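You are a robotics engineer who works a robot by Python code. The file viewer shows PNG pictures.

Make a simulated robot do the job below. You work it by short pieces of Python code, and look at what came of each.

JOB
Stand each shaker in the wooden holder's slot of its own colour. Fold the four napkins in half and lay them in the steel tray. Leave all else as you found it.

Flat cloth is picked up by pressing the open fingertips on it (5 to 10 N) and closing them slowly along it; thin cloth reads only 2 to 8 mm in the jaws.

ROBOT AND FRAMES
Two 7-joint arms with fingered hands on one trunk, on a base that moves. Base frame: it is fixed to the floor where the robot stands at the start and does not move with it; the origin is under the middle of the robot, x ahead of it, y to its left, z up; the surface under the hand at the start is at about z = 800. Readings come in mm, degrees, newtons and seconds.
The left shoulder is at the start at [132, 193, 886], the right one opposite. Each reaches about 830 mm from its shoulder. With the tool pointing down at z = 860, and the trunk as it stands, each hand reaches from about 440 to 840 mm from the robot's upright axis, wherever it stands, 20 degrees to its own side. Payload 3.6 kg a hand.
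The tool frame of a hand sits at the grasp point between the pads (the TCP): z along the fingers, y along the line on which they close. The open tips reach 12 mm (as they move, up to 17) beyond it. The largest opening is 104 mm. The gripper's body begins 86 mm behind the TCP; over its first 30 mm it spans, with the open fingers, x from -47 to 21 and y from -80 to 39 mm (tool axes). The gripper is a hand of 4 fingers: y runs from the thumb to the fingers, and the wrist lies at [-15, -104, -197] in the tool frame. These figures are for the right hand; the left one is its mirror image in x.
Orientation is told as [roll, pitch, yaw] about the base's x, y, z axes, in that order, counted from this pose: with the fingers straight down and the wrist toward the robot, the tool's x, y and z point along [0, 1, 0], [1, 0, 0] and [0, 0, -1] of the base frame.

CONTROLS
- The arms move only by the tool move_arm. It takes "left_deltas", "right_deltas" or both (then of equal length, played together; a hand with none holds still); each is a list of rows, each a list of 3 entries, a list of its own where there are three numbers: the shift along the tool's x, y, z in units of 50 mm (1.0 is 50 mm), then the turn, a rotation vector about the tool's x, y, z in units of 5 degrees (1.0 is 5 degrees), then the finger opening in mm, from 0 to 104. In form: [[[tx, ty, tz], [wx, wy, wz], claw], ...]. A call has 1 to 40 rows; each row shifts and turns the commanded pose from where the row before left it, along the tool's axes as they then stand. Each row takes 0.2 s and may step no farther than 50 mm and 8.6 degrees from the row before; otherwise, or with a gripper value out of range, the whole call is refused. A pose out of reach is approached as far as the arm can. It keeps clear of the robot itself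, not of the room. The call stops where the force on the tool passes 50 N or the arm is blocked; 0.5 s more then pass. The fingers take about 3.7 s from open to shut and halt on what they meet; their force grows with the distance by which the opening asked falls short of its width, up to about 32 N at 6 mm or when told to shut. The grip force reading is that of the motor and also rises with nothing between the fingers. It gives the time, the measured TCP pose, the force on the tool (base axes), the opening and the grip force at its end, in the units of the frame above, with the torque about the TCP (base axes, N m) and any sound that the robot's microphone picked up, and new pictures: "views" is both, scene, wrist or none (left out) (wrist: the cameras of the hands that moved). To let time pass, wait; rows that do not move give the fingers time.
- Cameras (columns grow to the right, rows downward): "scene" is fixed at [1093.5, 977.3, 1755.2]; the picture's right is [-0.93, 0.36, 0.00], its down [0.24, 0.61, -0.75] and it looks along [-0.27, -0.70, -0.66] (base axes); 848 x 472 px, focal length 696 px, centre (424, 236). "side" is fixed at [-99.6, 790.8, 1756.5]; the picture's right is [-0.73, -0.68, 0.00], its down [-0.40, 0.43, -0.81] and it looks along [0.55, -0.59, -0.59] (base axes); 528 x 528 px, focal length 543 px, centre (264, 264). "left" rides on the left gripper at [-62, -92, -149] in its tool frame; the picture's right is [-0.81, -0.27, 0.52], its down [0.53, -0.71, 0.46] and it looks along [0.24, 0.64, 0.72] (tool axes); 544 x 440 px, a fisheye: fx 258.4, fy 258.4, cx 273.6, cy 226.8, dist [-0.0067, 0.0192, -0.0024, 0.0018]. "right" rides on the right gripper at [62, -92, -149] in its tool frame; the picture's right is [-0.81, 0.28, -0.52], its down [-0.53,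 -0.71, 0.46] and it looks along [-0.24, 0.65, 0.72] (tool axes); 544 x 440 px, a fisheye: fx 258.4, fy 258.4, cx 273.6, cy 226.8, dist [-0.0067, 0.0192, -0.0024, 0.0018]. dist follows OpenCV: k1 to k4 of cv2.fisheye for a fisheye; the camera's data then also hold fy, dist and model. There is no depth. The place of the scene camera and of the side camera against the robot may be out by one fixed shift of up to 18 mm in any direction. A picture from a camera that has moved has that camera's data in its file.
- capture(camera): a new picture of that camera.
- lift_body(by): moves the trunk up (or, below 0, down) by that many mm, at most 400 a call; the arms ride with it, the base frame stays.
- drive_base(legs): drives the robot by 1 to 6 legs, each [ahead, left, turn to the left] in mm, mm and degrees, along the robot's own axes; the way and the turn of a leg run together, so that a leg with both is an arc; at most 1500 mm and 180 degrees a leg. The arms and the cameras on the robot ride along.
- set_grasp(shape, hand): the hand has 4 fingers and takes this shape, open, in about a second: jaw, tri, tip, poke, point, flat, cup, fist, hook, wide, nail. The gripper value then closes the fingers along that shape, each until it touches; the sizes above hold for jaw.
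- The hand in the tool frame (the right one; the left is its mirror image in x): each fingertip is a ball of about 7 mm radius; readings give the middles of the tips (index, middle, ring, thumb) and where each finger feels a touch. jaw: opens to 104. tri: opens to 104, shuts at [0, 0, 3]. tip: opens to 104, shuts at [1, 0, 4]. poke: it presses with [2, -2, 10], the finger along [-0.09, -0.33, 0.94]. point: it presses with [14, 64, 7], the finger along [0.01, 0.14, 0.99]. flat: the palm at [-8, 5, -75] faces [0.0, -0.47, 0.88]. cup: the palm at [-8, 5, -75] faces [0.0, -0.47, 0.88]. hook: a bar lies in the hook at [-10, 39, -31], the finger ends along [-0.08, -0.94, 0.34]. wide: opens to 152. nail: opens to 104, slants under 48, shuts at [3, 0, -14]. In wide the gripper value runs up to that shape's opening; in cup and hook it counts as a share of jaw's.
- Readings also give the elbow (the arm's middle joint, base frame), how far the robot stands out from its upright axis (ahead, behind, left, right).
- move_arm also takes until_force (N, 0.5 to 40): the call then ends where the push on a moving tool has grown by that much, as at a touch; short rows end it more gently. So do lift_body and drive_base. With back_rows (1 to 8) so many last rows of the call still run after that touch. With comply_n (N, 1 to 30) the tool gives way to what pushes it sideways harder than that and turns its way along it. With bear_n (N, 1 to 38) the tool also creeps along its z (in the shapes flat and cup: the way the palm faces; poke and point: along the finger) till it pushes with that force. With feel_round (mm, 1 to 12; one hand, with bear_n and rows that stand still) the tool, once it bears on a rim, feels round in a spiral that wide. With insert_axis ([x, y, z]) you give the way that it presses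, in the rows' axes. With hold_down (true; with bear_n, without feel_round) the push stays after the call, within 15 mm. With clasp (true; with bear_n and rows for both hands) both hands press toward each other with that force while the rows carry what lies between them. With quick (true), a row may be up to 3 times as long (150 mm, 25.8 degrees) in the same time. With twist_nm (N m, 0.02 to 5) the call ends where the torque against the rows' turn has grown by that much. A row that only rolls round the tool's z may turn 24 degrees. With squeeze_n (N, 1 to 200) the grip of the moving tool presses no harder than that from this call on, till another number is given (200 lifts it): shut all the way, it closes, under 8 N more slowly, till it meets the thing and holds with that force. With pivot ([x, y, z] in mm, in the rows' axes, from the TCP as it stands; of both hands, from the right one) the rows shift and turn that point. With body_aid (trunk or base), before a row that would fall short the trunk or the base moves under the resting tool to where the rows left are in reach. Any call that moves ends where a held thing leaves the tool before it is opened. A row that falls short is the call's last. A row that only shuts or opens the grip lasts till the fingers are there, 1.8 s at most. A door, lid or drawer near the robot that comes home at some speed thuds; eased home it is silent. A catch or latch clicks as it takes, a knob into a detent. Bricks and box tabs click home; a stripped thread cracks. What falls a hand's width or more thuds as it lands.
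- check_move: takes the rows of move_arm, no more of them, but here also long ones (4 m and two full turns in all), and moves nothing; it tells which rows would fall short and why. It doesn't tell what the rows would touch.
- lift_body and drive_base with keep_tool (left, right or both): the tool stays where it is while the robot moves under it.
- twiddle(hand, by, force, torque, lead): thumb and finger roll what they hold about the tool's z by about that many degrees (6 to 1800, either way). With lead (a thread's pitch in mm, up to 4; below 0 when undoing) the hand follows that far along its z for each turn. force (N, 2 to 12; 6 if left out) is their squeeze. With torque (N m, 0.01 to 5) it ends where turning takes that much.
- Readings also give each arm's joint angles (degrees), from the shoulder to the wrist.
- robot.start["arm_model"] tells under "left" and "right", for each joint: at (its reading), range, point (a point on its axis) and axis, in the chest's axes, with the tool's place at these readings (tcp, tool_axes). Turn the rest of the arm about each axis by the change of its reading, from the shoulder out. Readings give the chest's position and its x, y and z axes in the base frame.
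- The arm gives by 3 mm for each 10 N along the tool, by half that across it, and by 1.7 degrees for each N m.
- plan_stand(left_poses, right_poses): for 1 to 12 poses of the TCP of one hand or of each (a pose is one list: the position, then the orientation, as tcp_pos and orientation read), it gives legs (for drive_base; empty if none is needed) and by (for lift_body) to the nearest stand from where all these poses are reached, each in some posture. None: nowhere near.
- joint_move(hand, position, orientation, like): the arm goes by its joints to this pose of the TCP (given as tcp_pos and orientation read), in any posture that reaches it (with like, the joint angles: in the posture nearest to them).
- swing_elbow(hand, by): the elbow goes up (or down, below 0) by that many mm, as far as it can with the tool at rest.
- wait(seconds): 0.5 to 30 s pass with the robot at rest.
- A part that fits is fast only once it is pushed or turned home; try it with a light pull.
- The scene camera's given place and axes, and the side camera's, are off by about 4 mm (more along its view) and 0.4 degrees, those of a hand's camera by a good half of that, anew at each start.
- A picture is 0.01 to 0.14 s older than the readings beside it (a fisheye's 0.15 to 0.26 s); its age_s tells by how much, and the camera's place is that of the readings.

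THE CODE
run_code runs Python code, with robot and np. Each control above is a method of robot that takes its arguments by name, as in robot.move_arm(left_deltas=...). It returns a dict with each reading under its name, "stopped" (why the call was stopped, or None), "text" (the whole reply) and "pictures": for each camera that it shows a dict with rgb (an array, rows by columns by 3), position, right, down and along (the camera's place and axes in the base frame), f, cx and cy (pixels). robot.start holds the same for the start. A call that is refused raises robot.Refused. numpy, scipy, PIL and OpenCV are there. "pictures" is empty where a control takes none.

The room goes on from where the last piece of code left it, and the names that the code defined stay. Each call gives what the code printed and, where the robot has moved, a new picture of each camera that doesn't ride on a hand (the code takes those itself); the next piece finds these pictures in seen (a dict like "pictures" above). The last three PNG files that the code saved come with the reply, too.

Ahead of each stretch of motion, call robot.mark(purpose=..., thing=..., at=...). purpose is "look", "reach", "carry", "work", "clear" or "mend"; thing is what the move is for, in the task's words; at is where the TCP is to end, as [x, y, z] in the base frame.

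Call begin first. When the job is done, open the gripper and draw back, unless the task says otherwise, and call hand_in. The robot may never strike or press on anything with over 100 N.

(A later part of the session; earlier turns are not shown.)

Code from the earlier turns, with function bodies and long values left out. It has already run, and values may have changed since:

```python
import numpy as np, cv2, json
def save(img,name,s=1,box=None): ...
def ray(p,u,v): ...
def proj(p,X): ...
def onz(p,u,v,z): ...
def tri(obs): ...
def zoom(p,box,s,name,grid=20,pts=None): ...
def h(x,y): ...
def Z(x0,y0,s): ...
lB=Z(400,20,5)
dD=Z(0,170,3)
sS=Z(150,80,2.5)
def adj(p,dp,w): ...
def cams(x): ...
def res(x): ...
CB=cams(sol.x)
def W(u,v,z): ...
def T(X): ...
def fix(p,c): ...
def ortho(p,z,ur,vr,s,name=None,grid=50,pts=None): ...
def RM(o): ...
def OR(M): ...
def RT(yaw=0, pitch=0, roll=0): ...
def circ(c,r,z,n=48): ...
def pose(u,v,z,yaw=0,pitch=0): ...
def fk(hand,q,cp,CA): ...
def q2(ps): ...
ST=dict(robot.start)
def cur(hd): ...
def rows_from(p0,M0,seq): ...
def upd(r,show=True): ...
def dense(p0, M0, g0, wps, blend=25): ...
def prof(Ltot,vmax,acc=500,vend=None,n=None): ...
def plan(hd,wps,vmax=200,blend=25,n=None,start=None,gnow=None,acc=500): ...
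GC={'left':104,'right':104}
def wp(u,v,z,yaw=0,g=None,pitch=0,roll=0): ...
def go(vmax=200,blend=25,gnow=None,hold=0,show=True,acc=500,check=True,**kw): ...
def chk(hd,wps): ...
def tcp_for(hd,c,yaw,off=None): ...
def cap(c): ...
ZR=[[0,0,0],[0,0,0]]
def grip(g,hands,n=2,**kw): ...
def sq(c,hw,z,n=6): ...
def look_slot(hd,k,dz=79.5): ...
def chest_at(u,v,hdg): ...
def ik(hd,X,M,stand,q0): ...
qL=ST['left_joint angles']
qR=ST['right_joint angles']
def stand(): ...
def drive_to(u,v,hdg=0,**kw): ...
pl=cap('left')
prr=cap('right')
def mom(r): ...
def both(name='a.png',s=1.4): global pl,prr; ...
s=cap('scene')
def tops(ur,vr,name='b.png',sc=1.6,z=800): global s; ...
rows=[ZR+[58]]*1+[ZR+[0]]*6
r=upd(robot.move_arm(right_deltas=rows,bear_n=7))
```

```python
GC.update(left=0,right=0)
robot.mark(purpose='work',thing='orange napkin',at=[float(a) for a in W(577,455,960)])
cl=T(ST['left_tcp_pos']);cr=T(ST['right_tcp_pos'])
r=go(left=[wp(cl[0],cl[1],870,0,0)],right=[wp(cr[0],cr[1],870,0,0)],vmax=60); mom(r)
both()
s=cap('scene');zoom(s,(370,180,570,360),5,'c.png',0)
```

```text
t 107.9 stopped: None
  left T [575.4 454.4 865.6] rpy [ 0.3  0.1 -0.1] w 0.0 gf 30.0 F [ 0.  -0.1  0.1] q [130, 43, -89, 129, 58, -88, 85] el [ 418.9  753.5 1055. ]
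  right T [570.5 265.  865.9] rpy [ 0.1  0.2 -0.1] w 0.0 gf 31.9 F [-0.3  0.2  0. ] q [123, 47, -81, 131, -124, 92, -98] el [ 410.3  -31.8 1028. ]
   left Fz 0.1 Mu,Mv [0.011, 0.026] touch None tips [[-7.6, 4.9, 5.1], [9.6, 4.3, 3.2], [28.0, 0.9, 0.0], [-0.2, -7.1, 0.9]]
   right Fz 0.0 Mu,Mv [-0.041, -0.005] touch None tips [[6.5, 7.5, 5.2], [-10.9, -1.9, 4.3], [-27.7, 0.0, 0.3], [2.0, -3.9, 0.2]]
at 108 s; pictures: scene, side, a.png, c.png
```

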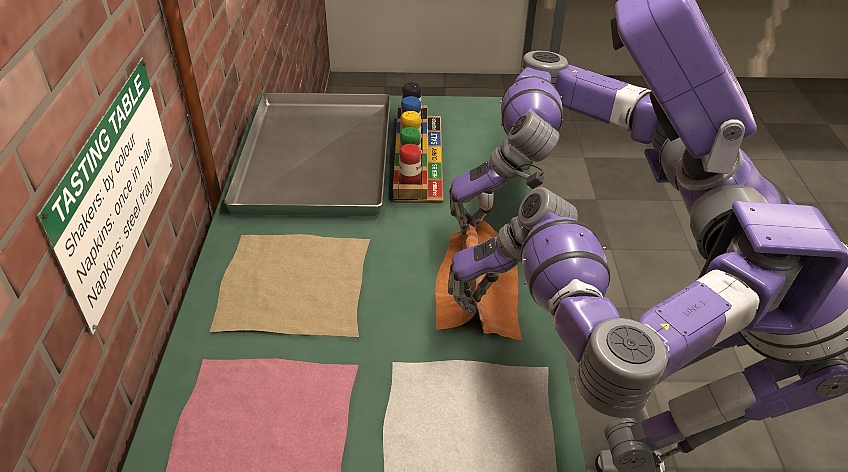

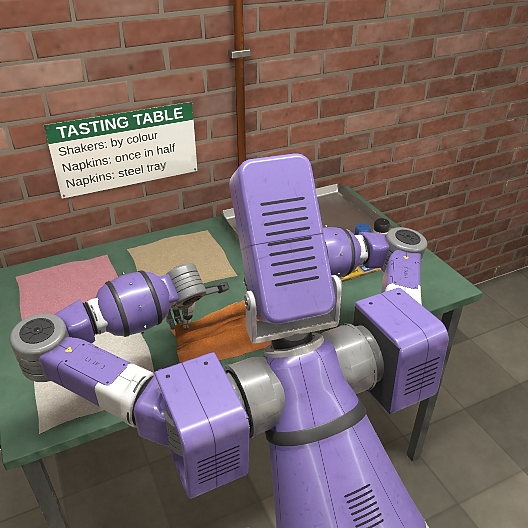

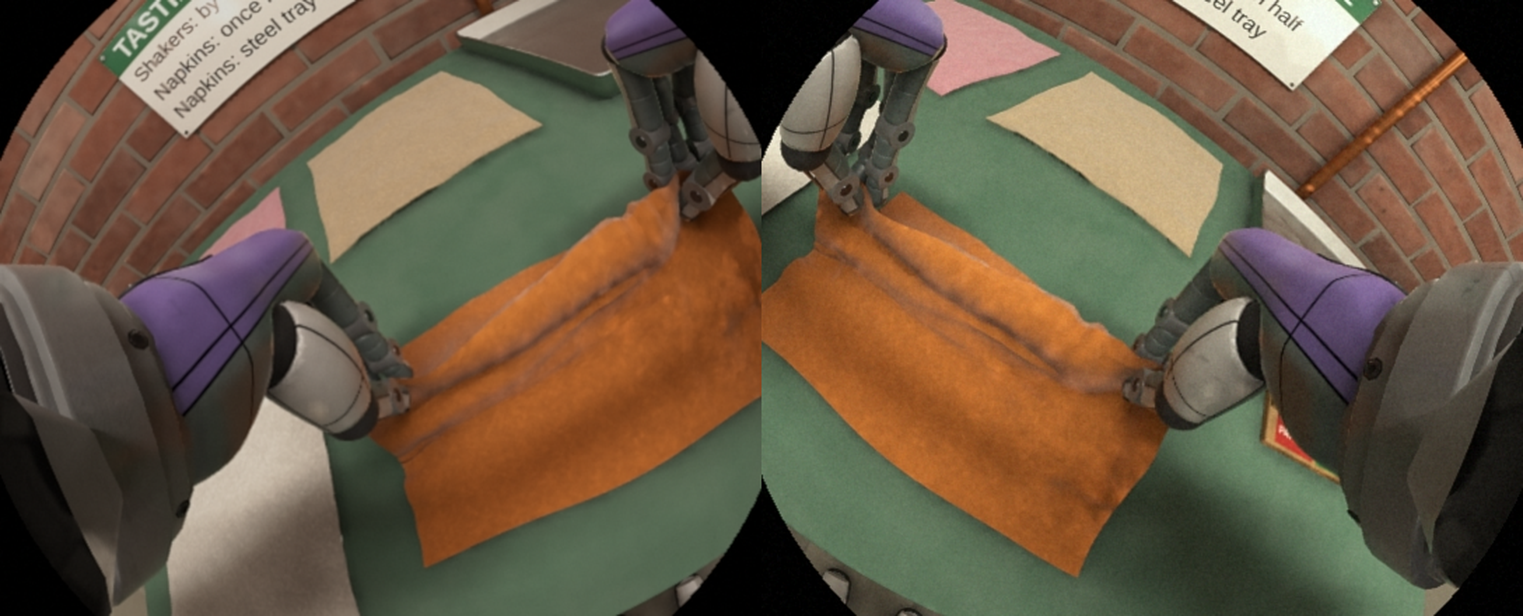

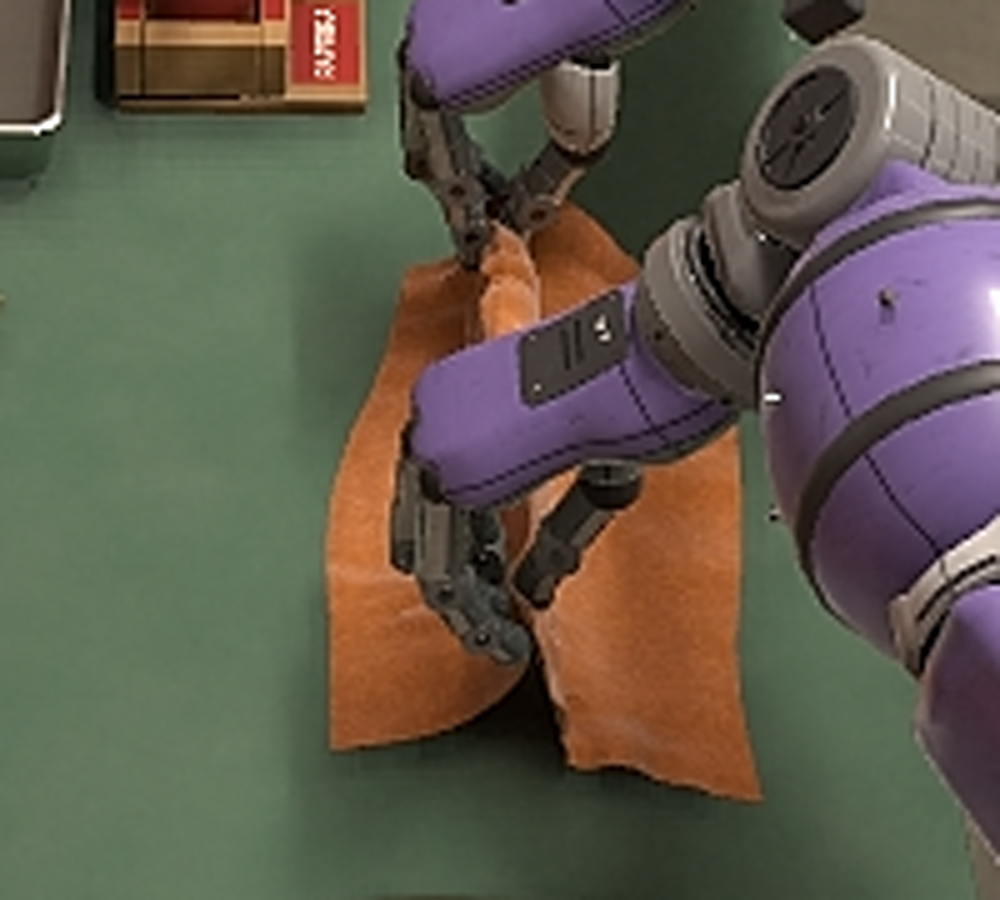

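```python
r=go(left=[wp(590,455,990,0,0)],right=[wp(590,265,990,0,0)],vmax=110); mom(r)
both()
s=cap('scene');zoom(s,(370,160,570,360),5,'c.png',10)
d=cap('side');zoom(d,(130,250,280,380),6,'b.png',10)
```

```text
t 109.8 stopped: None
  left T [590.3 454.7 990.1] rpy [ 0.2  0.2 -0.1] w 0.0 gf 30.2 F [0.2 0.1 0.1] q [144, 40, -80, 118, 76, -94, 75] el [ 415.   741.3 1119. ]
  right T [590.7 264.8 990.9] rpy [-0.3  0.2 -0.1] w 0.0 gf 31.9 F [-0.2  0.  -0.1] q [136, 42, -71, 119, -108, 100, -108] el [ 421.   -12.6 1089. ]
   left Fz 0.1 Mu,Mv [-0.014, 0.037] touch None tips [[-7.6, 4.9, 5.1], [9.6, 4.3, 3.2], [28.0, 0.9, 0.0], [-0.2, -7.1, 0.9]]
   right Fz -0.1 Mu,Mv [-0.015, -0.017] touch None tips [[6.5, 7.5, 5.2], [-10.9, -1.9, 4.3], [-27.7, 0.0, 0.3], [2.0, -3.9, 0.2]]
at 111 s; pictures: scene, side, a.png, c.png, b.png
```

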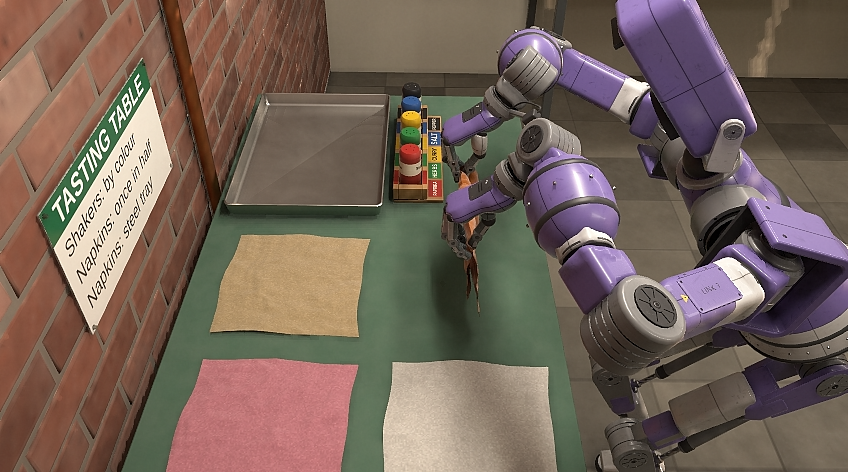

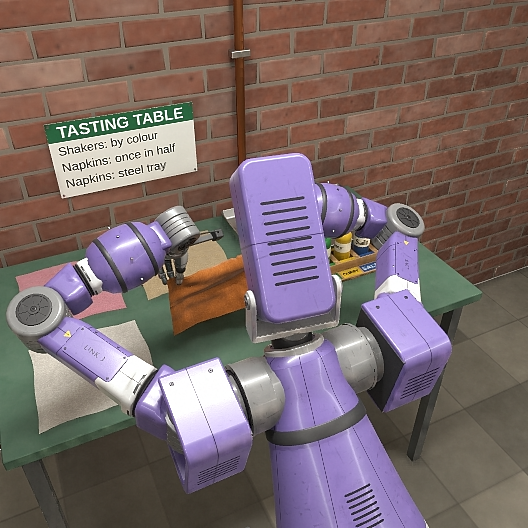

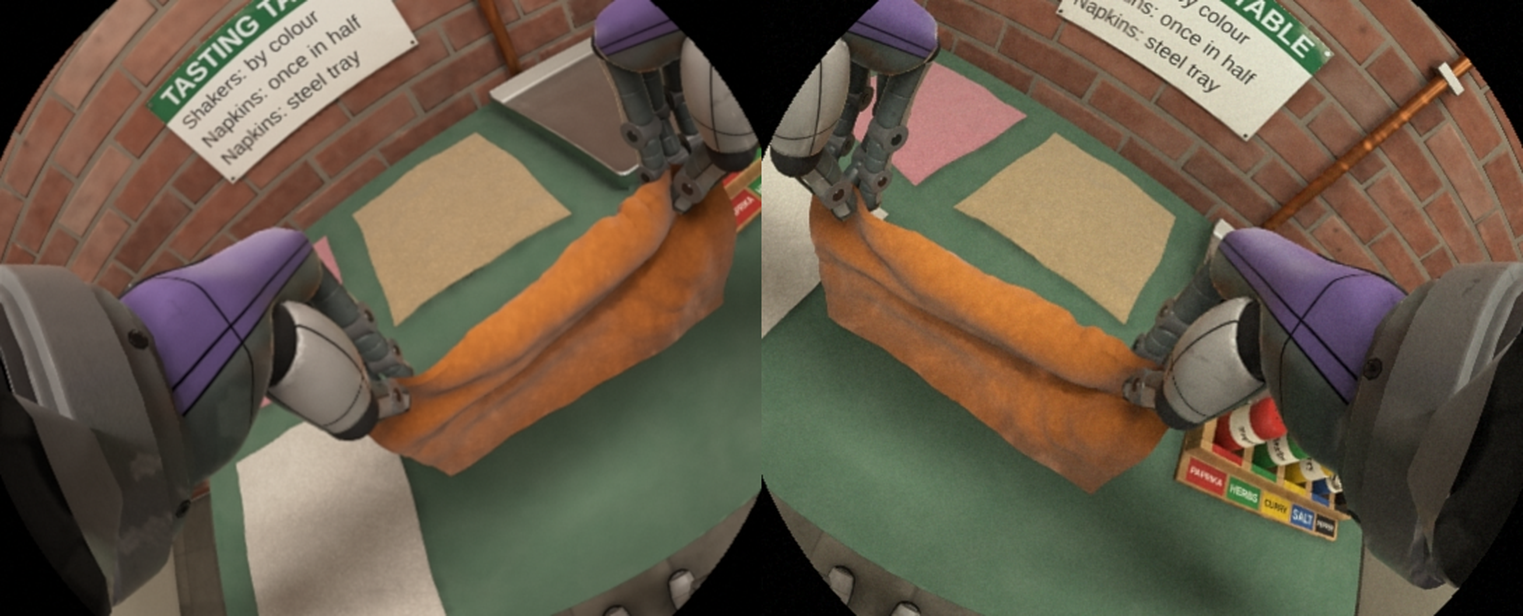

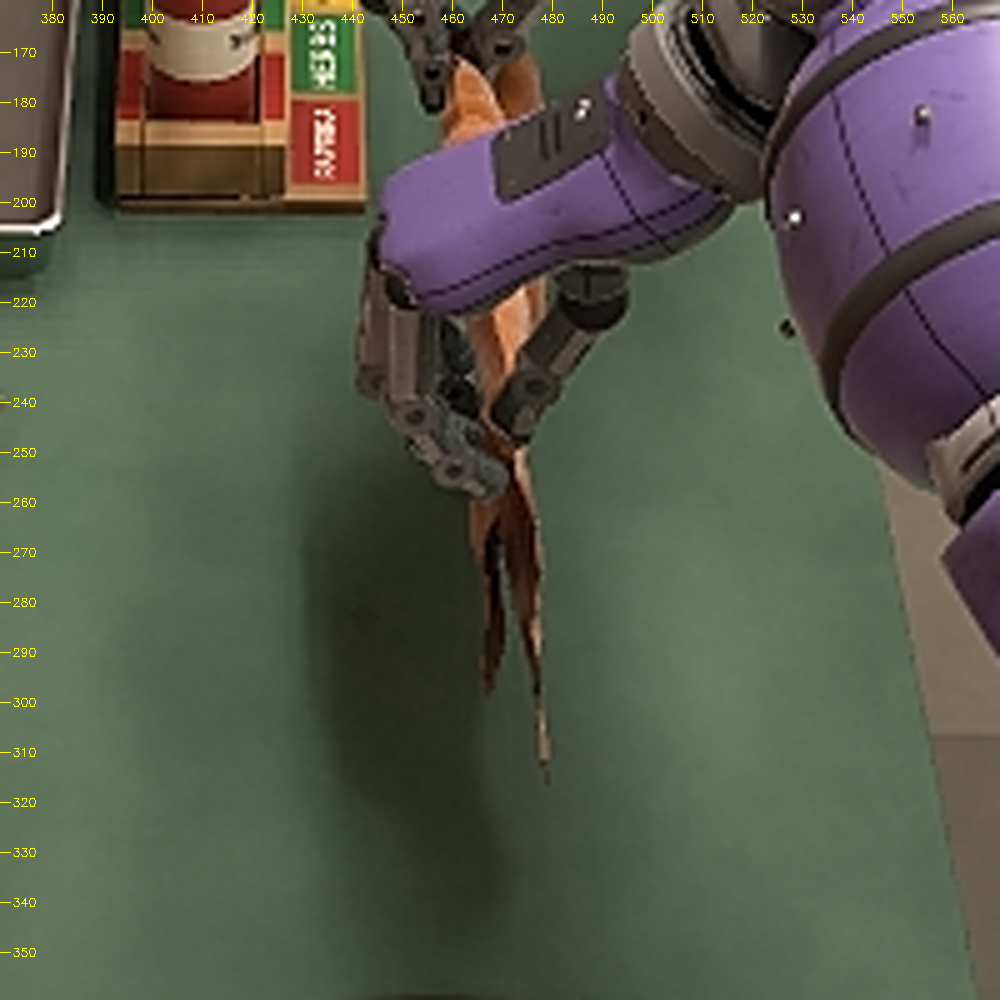

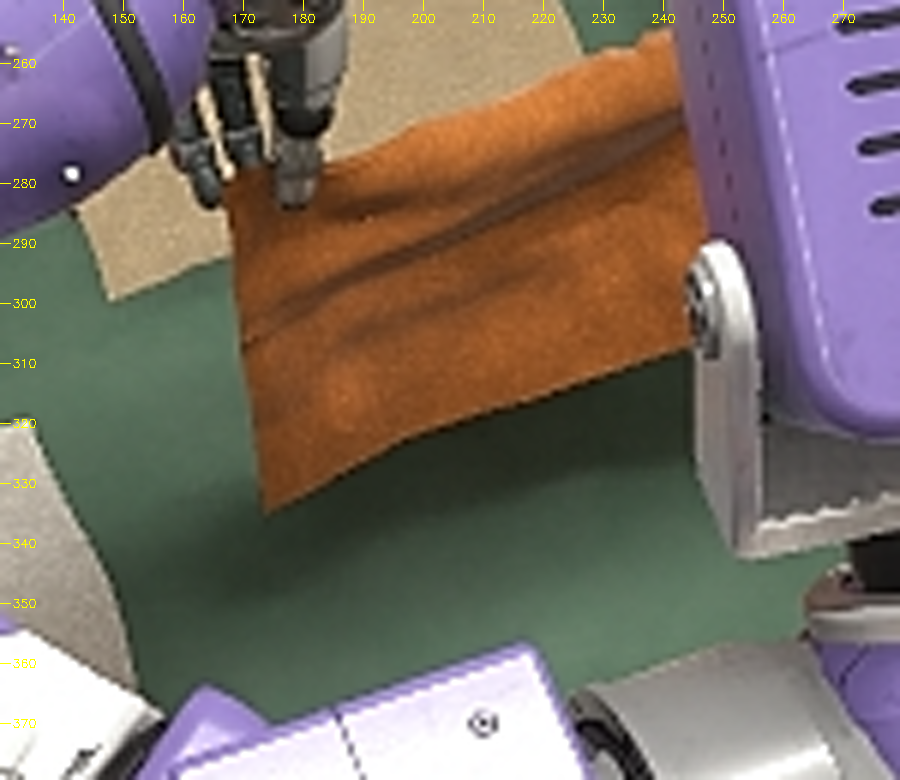

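```python
def q14(x,y): return ((x%761.6+.5)/1.4-.5,(y+.5)/1.4-.5)
X,e=tri([(pl,*q14(451,476)),(prr,*q14(828,316)),(s,479,315),(d,173.3,335)]); print('near L',T(X),e)
X,e=tri([(pl,*q14(723,302)),(prr,*q14(1092,493))]); print('near R',T(X),e)
def onv(p,u_,v_,v):
    o,dd=ray(p,u_,v_); o=T(o); dd=T(dd); return o+dd*(v-o[1])/dd[1]
def onu(p,u_,v_,u):
    o,dd=ray(p,u_,v_); o=T(o); dd=T(dd); return o+dd*(u-o[0])/dd[0]
for v in(470,480,490): print('far L',onv(s,467,300,v))
X,e=tri([(pl,*q14(668,172)),(s,462,171)]); print('apex R',T(X),e)
X,e=tri([(pl,*q14(545,275)),(prr,*q14(985,272))]); print('apex mid',T(X),e)
```

```text
near L [567.9 486.3 845.2] [[1.0, 1.2], [-1.2, -1.0], [-1.1, 0.7], [0.8, -0.5]]
near R [557.7 222.7 867.3] [[1.6, 1.9], [0.9, -2.2]]
far L [587.3 470.  867.2]
far L [588.3 480.  877.8]
far L [589.3 490.  888.4]
apex R [ 595.9  272.9 1000.8] [[-0.2, 2.8], [-0.4, -1.1]]
apex mid [592.4 360.  997.5] [[-0.3, -0.5], [-0.3, 0.4]]
at 111 s; pictures: none, as the robot has not moved
```

```python
def vline(obs):
    A=[];b=[]
    for p,u_,v_ in obs:
        o,dd=ray(p,u_,v_);o=T(o);dd=T(dd);n=np.array([-dd[1],dd[0]]);n/=np.linalg.norm(n);A.append(n);b.append(n@o[:2])
    return np.linalg.lstsq(np.array(A),np.array(b),rcond=None)[0]
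print('pipe',vline([(CB['S'],193,100),(CB['D'],241,130),(CB['R'],*h(790,135)),(CB['L'],*h(830,40))]))
for nm,o in {'sign br':[(CB['S'],174,167),(CB['D'],199,171),(CB['L'],*h(718,17)),(CB['R'],*h(650,127))],'sign bl':[(CB['S'],93,333),(CB['D'],61.5,198),(CB['L'],*h(468,133))]}.items():
    X,e=tri(o);print(nm,T(X),e)
print('right leg foot',T(onz(d,413,459,0)), 'scene leg',T(onz(s,540,154,0)))
X,e=tri([(CB['S'],*sS(293,62)),(CB['D'],*dD(1014,67))]);print('tray floor far right',T(X),e)
X,e=tri([(CB['L'],*lB(5,180)),(CB['D'],*dD(680,146)),(CB['R'],*h(592,235))]);print('tray floor far left',T(X),e)
for st_ in[(250,-50,0),(280,-50,0)]:
    for (u,z,p) in((1045,950,0),(1045,950,-15),(1045,880,-15),(930,815,-15),(930,815,0),(800,950,0),(790,940,10)):
        q,e,pp=ik('left',W(u,-65+95,z),RT(0,p),st_,qL);q2_,e2,pp2=ik('right',W(u,-65-95,z),RT(0,p),st_,qR)
        print(st_,u,z,p,round(e),np.round(q).astype(int).tolist(),round(e2),np.round(q2_).astype(int).tolist())
```

```text
pipe [1134.3   61.3]
sign br [1143.   210.5  957.8] [[0.4, -1.6], [-1.2, -0.8], [0.7, -0.0], [-1.2, 0.9]]
sign bl [1144.7  633.7  960.9] [[0.7, 0.3], [-0.2, -0.7], [0.3, 0.3]]
right leg foot [ 451.1 -296.2    0. ] scene leg [  146.8 -1234.8     0. ]
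tray floor far right [1073.6 -285.5  797.3] [[0.1, 0.5], [0.2, -0.3]]
tray floor far left [1074.   151.3  802.2] [[1.3, -0.2], [-1.1, -0.4], [-0.7, 0.2]]
(250, -50, 0) 1045 950 0 10 [135, -4, -76, 11, 69, -65, 16] 6 [135, -1, -76, 11, -110, 65, -167]
(250, -50, 0) 1045 950 -15 0 [131, 15, -82, 53, 54, -60, 44] 0 [130, 19, -82, 55, -125, 59, -137]
(250, -50, 0) 1045 880 -15 0 [129, 16, -95, 56, 55, -51, 54] 0 [129, 21, -95, 58, -124, 50, -128]
(250, -50, 0) 930 815 -15 0 [129, 31, -105, 95, 38, -61, 84] 0 [129, 36, -104, 97, -142, 59, -98]
(250, -50, 0) 930 815 0 0 [130, 27, -100, 82, 61, -63, 64] 0 [130, 31, -100, 83, -118, 62, -118]
(250, -50, 0) 800 950 0 0 [131, 37, -74, 113, 65, -95, 71] 0 [131, 42, -75, 114, -114, 93, -112]
(250, -50, 0) 790 940 10 0 [131, 35, -74, 106, 73, -97, 67] 0 [131, 40, -75, 108, -106, 96, -115]
(280, -50, 0) 1045 950 0 0 [132, 8, -74, 38, 62, -73, 30] 0 [132, 13, -74, 42, -117, 73, -151]
(280, -50, 0) 1045 950 -15 0 [130, 21, -82, 66, 51, -64, 51] 0 [130, 25, -82, 68, -127, 63, -131]
(280, -50, 0) 1045 880 -15 0 [130, 22, -95, 69, 50, -56, 61] 0 [129, 26, -94, 71, -129, 54, -121]
(280, -50, 0) 930 815 -15 0 [129, 34, -105, 103, 36, -65, 87] 0 [129, 39, -104, 105, -144, 63, -95]
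(280, -50, 0) 930 815 0 0 [130, 31, -99, 91, 58, -66, 70] 0 [130, 35, -100, 93, -121, 65, -113]
(280, -50, 0) 800 950 0 0 [131, 39, -73, 119, 66, -98, 75] 0 [131, 44, -74, 121, -113, 95, -108]
(280, -50, 0) 790 940 10 0 [131, 37, -73, 113, 75, -99, 72] 0 [131, 42, -74, 115, -104, 98, -111]
at 111 s; pictures: none, as the robot has not moved
```

```python
robot.mark(purpose='carry',thing='orange napkin',at=[float(a) for a in W(940,35,820)])
r=go(left=[wp(810,455,1003,0,0,-10)],right=[wp(810,265,1003,0,0,-10)],vmax=170)
r=drive_to(265,-52,0)
both()
s=cap('scene');zoom(s,(200,20,460,240),4,'c.png',20)
```

```text
t 113.5 stopped: None
  left T [ 810.4  455.7 1003.1] rpy [ -0.1 -10.1   0.3] w 0.0 gf 30.1 F [0.1 0.1 0.6] q [139, 23, -85, 69, 63, -71, 49] el [ 462.2  655.5 1107. ]
  right T [ 809.9  264.8 1001.9] rpy [ 0.  -9.9  0.1] w 0.0 gf 32.0 F [-0.1  0.1  0.3] q [135, 25, -77, 70, -122, 75, -134] el [ 465.2   70.  1087. ]
t 118.2 stopped: None
  left T [ 996.8   30.9 1003.2] rpy [ -0.1 -10.1   0. ] w 0.0 gf 29.7 F [-0.1  0.3  0.5] q [139, 23, -85, 69, 63, -71, 49] el [ 650.7  233.1 1107. ]
  right T [ 995.2 -159.6 1002.5] rpy [ 0.  -9.9 -0.2] w 0.0 gf 32.0 F [-0.   0.3  0. ] q [135, 25, -77, 70, -122, 75, -134] el [ 649.6 -353.  1087. ]
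stand [264.4 -49.9   0. ] [770.0, 290.0, 360.0, 370.0]
at 119 s; pictures: scene, side, a.png, c.png
```

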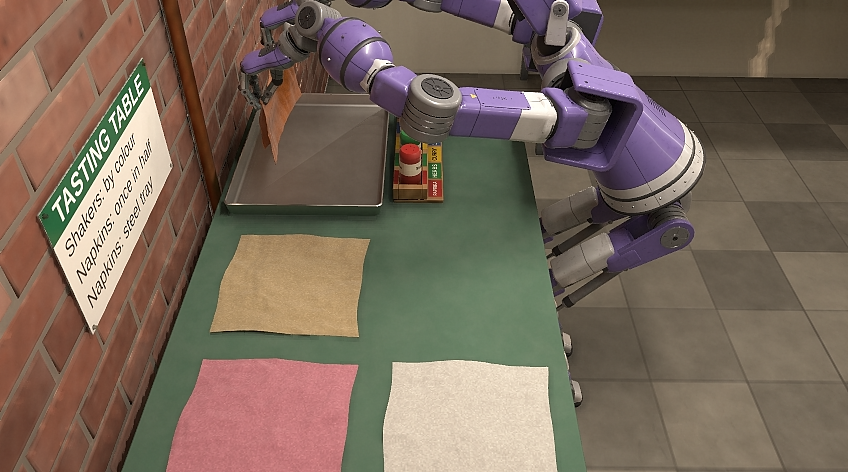

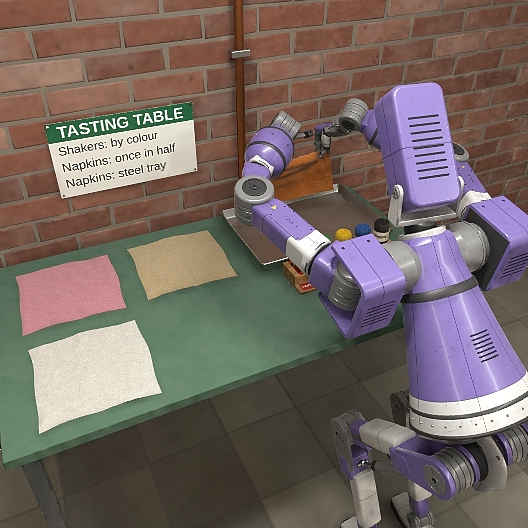

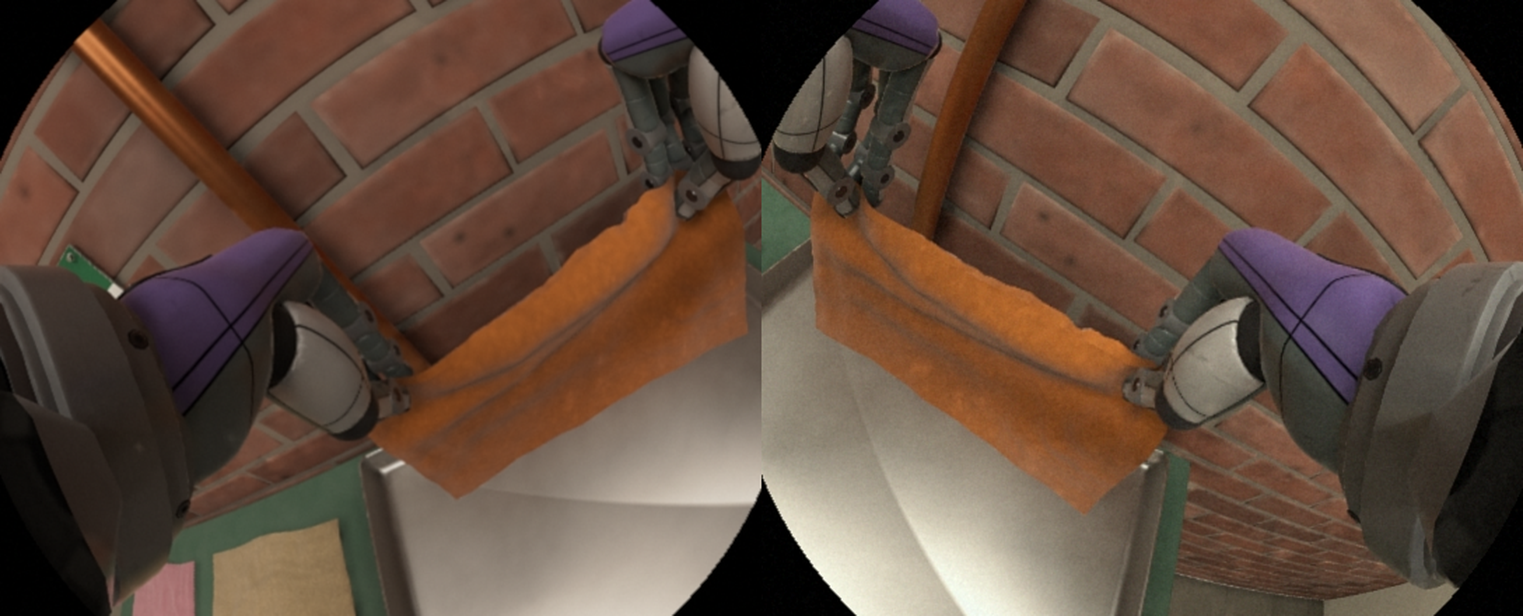

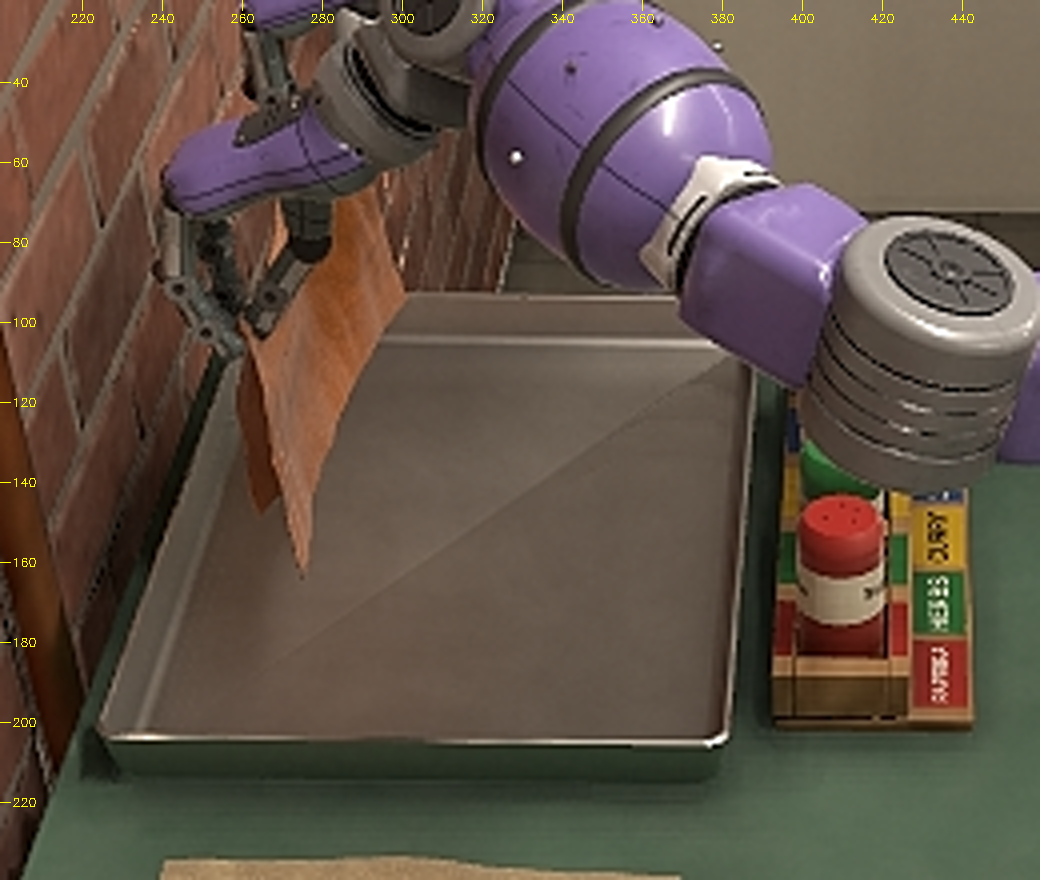

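```python
vl,vr=31,-159.5; F0=802
r=go(left=[wp(1055,vl,F0+158,0,0,-15),wp(1040,vl,F0+135,0,0,-15),wp(998,vl,F0+112,0,0,-15)],
     right=[wp(1058,vr,F0+140,0,0,-15),wp(1045,vr,F0+112,0,0,-15),wp(1000,vr,F0+80,0,0,-15)],vmax=70,blend=15)
def tray_look():
    global s,d
    both()
    s=cap('scene');d=cap('side');zoom(s,(215,60,395,220),6,'c.png',20); zoom(d,(230,130,380,260),6,'b.png',20)
tray_look()
```

```text
t 122.3 stopped: None
  left T [998.   30.3 913.7] rpy [  0.1 -15.    0. ] w 0.0 gf 29.9 F [0.3 0.1 0.8] q [130, 28, -90, 80, 49, -64, 62] el [ 649.   257.1 1059. ]
  right T [1000.3 -160.5  882.1] rpy [ -0.1 -15.   -0.1] w 0.0 gf 32.3 F [0.  0.5 0.4] q [122, 30, -82, 81, -137, 64, -121] el [ 644.1 -377.6 1021. ]
at 122 s; pictures: scene, side, a.png, c.png, b.png
```

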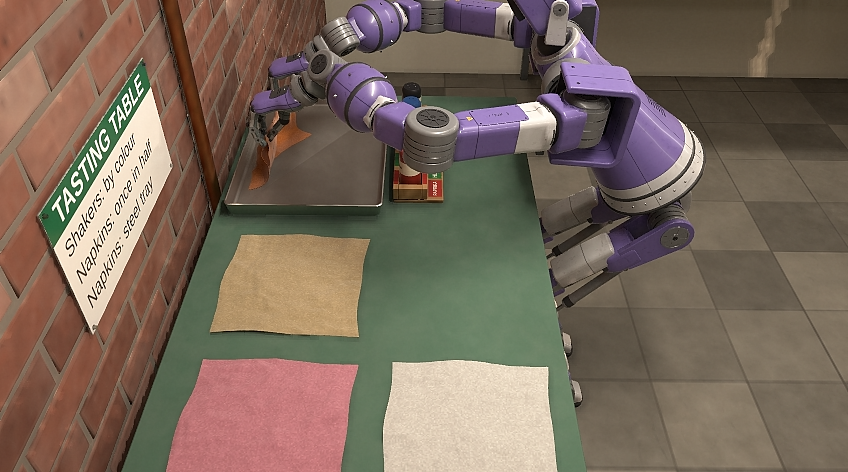

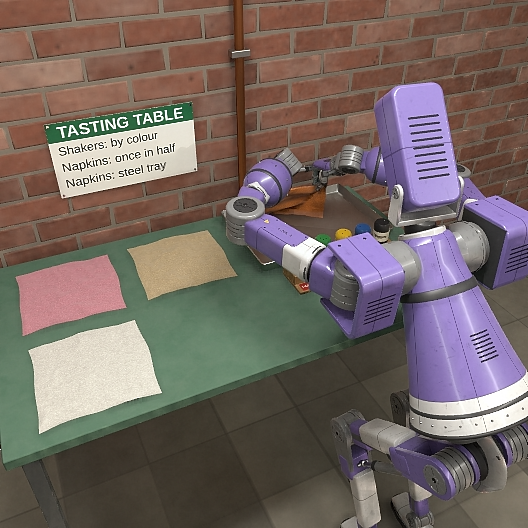

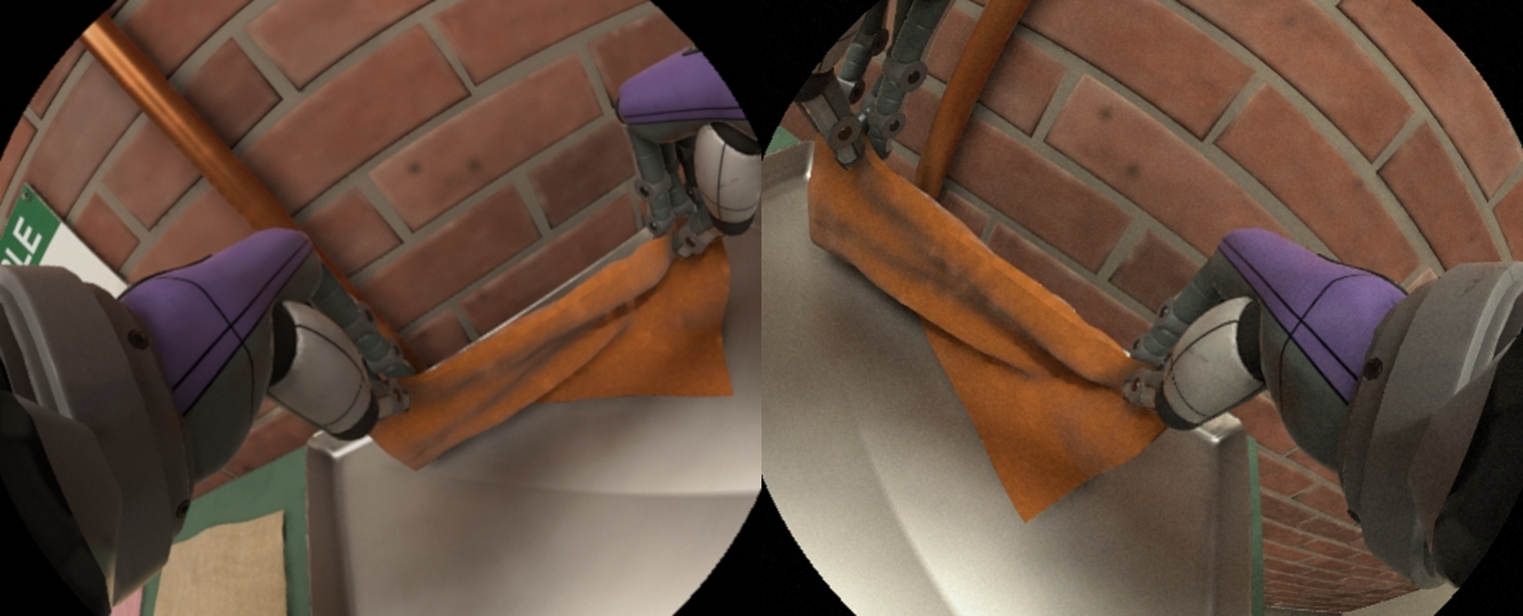

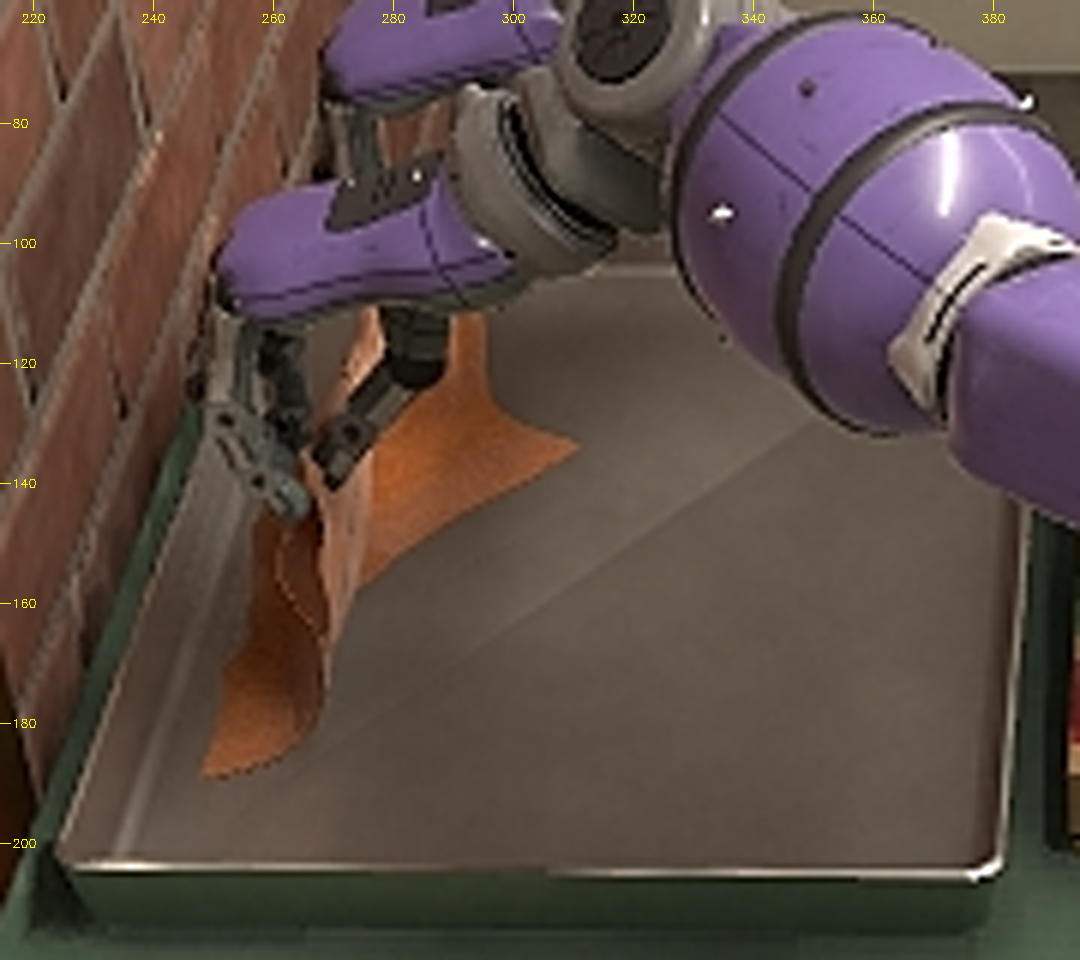

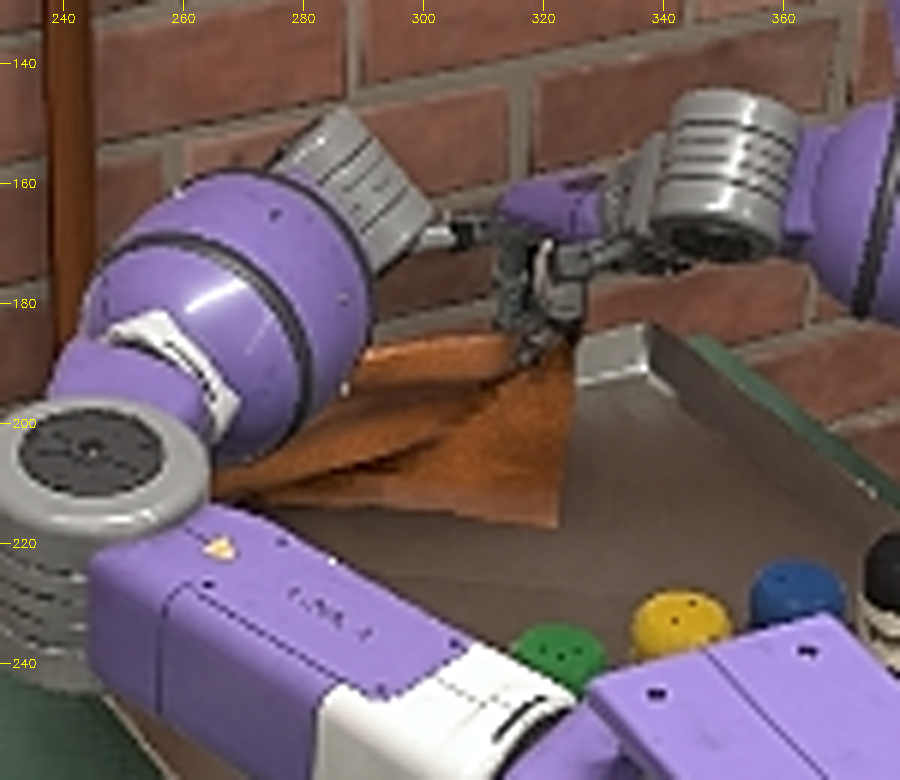

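```python
print(T(onz(s,311,134,803)),T(onz(s,248,188.5,803)))
robot.mark(purpose='mend',thing='orange napkin',at=[float(a) for a in W(1005,vr,F0+132)])
r=go(left=[wp(1008,vl,F0+120,0,0,-15)],right=[wp(1015,vr+1,F0+134,0,0,-15)],vmax=60,blend=15)
tray_look()
```

```text
[ 939.7 -141.7  803. ] [1051.    79.3  803. ]
t 123.9 stopped: None
  left T [1008.3   30.5  922.4] rpy [  0.  -14.9   0. ] w 0.0 gf 30.2 F [ 0.1 -0.1  0.6] q [131, 26, -89, 77, 50, -63, 60] el [ 652.2  248.7 1062. ]
  right T [1014.4 -158.3  936.1] rpy [ -0.1 -14.9  -0.1] w 0.0 gf 32.0 F [0.1 0.4 0.1] q [128, 27, -80, 75, -131, 66, -127] el [ 650.1 -362.4 1049. ]
at 124 s; pictures: scene, side, a.png, c.png, b.png
```

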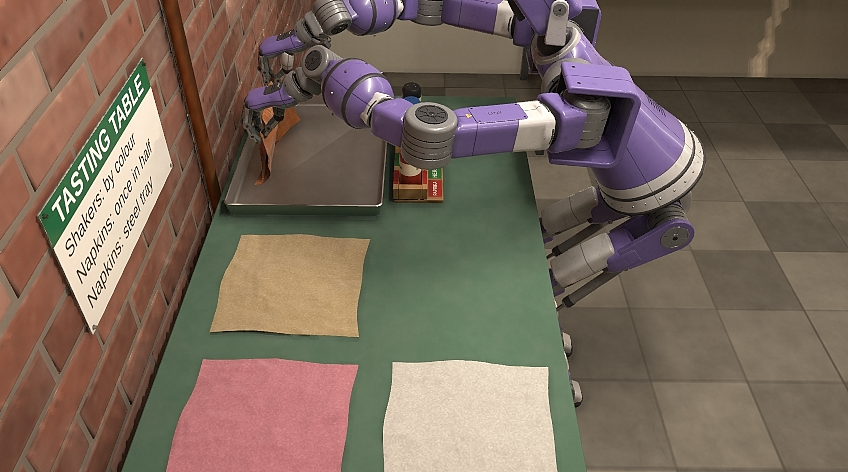

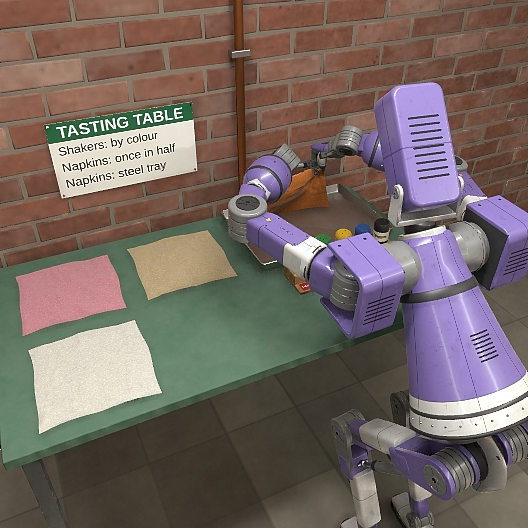

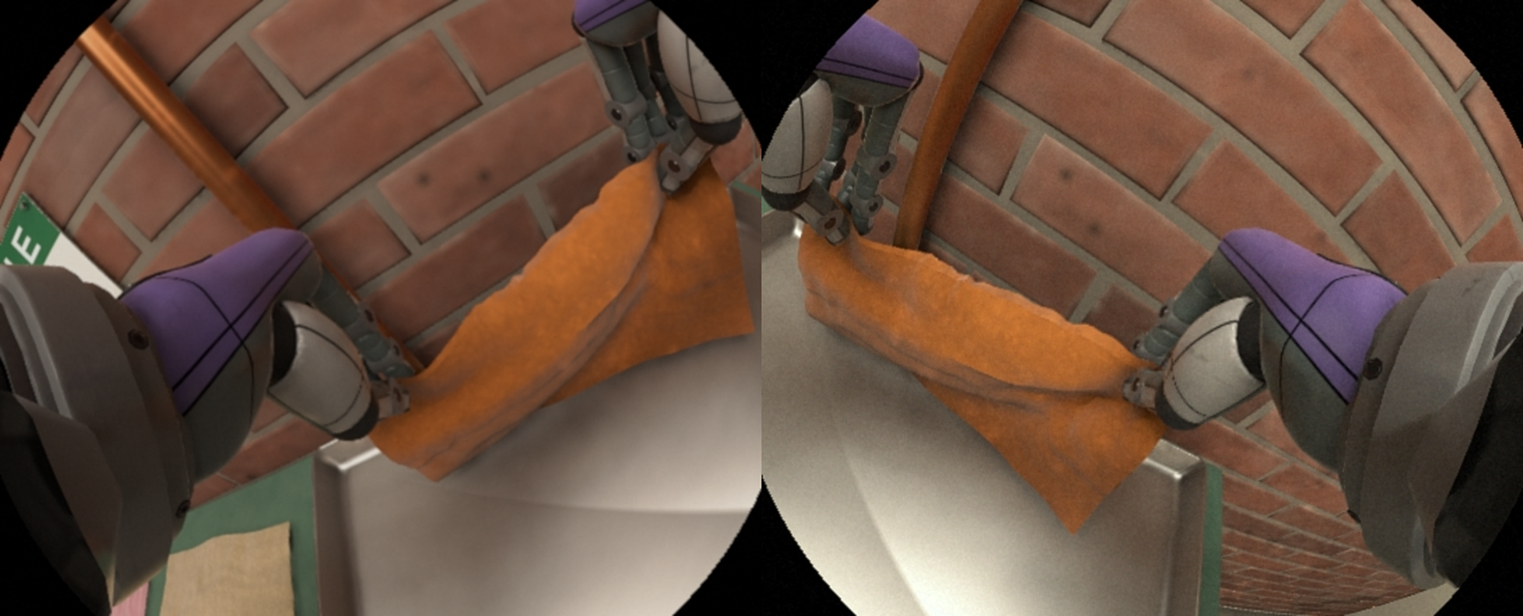

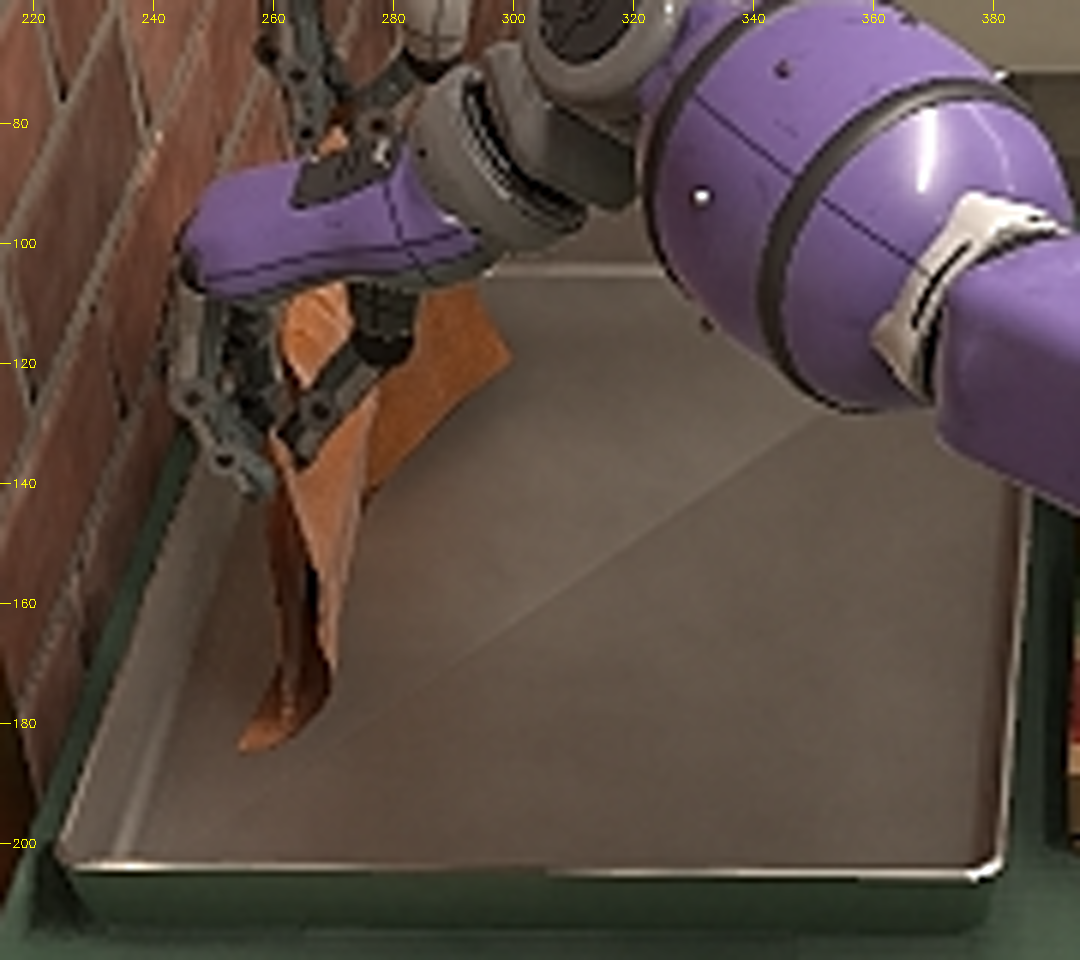

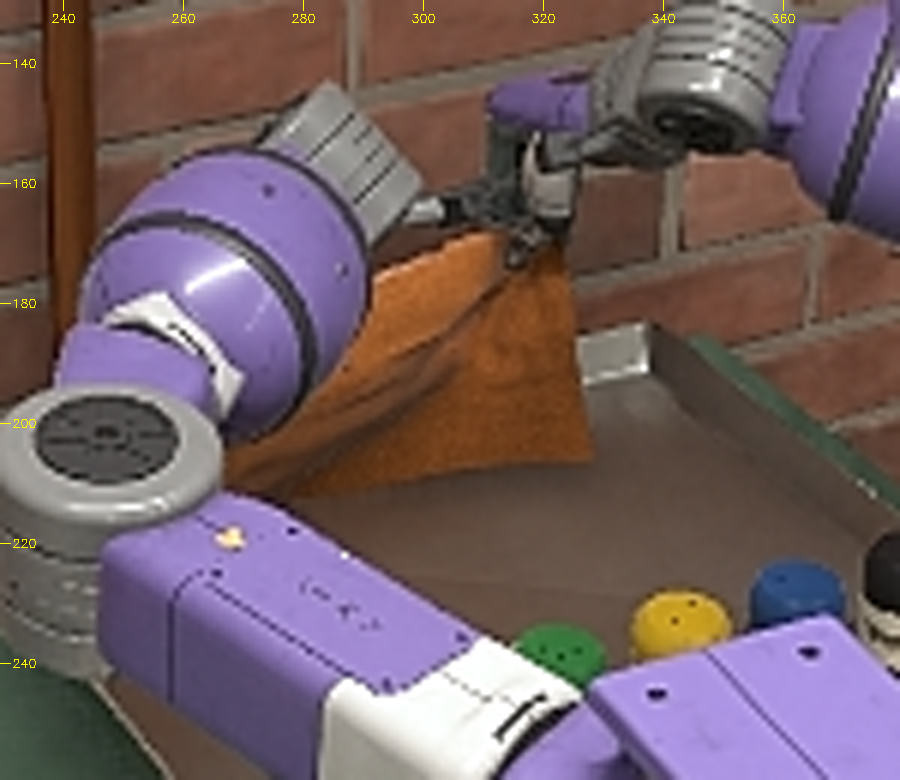

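```python
X,e=tri([(pl,*q14(752,331)),(prr,*q14(1074,533)),(s,300,119),(d,328.3,206)]); print('near R',T(X),e)
print('near L',T(onz(s,254,184.5,803)))
def chk2(wl,wr):
    a={}
    for hd,w in(('left',wl),('right',wr)):
        p0,M0=cur(hd); a[hd+'_deltas']=rows_from(p0,M0,[(x[0],x[1],0) for x in w])
    return robot.check_move(**a)['text'].split('\n')[0]
print(chk2([wp(1040,vl,925,0,0,-28),wp(990,vl,915,0,0,-28)],[wp(1060,vr,935,15,0,-32),wp(980,vr,915,15,0,-32)]))
zoom(s,(240,120,290,195),14,'a.png',10)
```

```text
near R [ 971.1 -187.1  816.4] [[-0.5, -1.6], [-2.8, -1.3], [0.1, 0.2], [0.9, -0.1]]
near L [1040.6   64.5  803. ]
every row is in reach
at 124 s; pictures: scene, side, a.png
```

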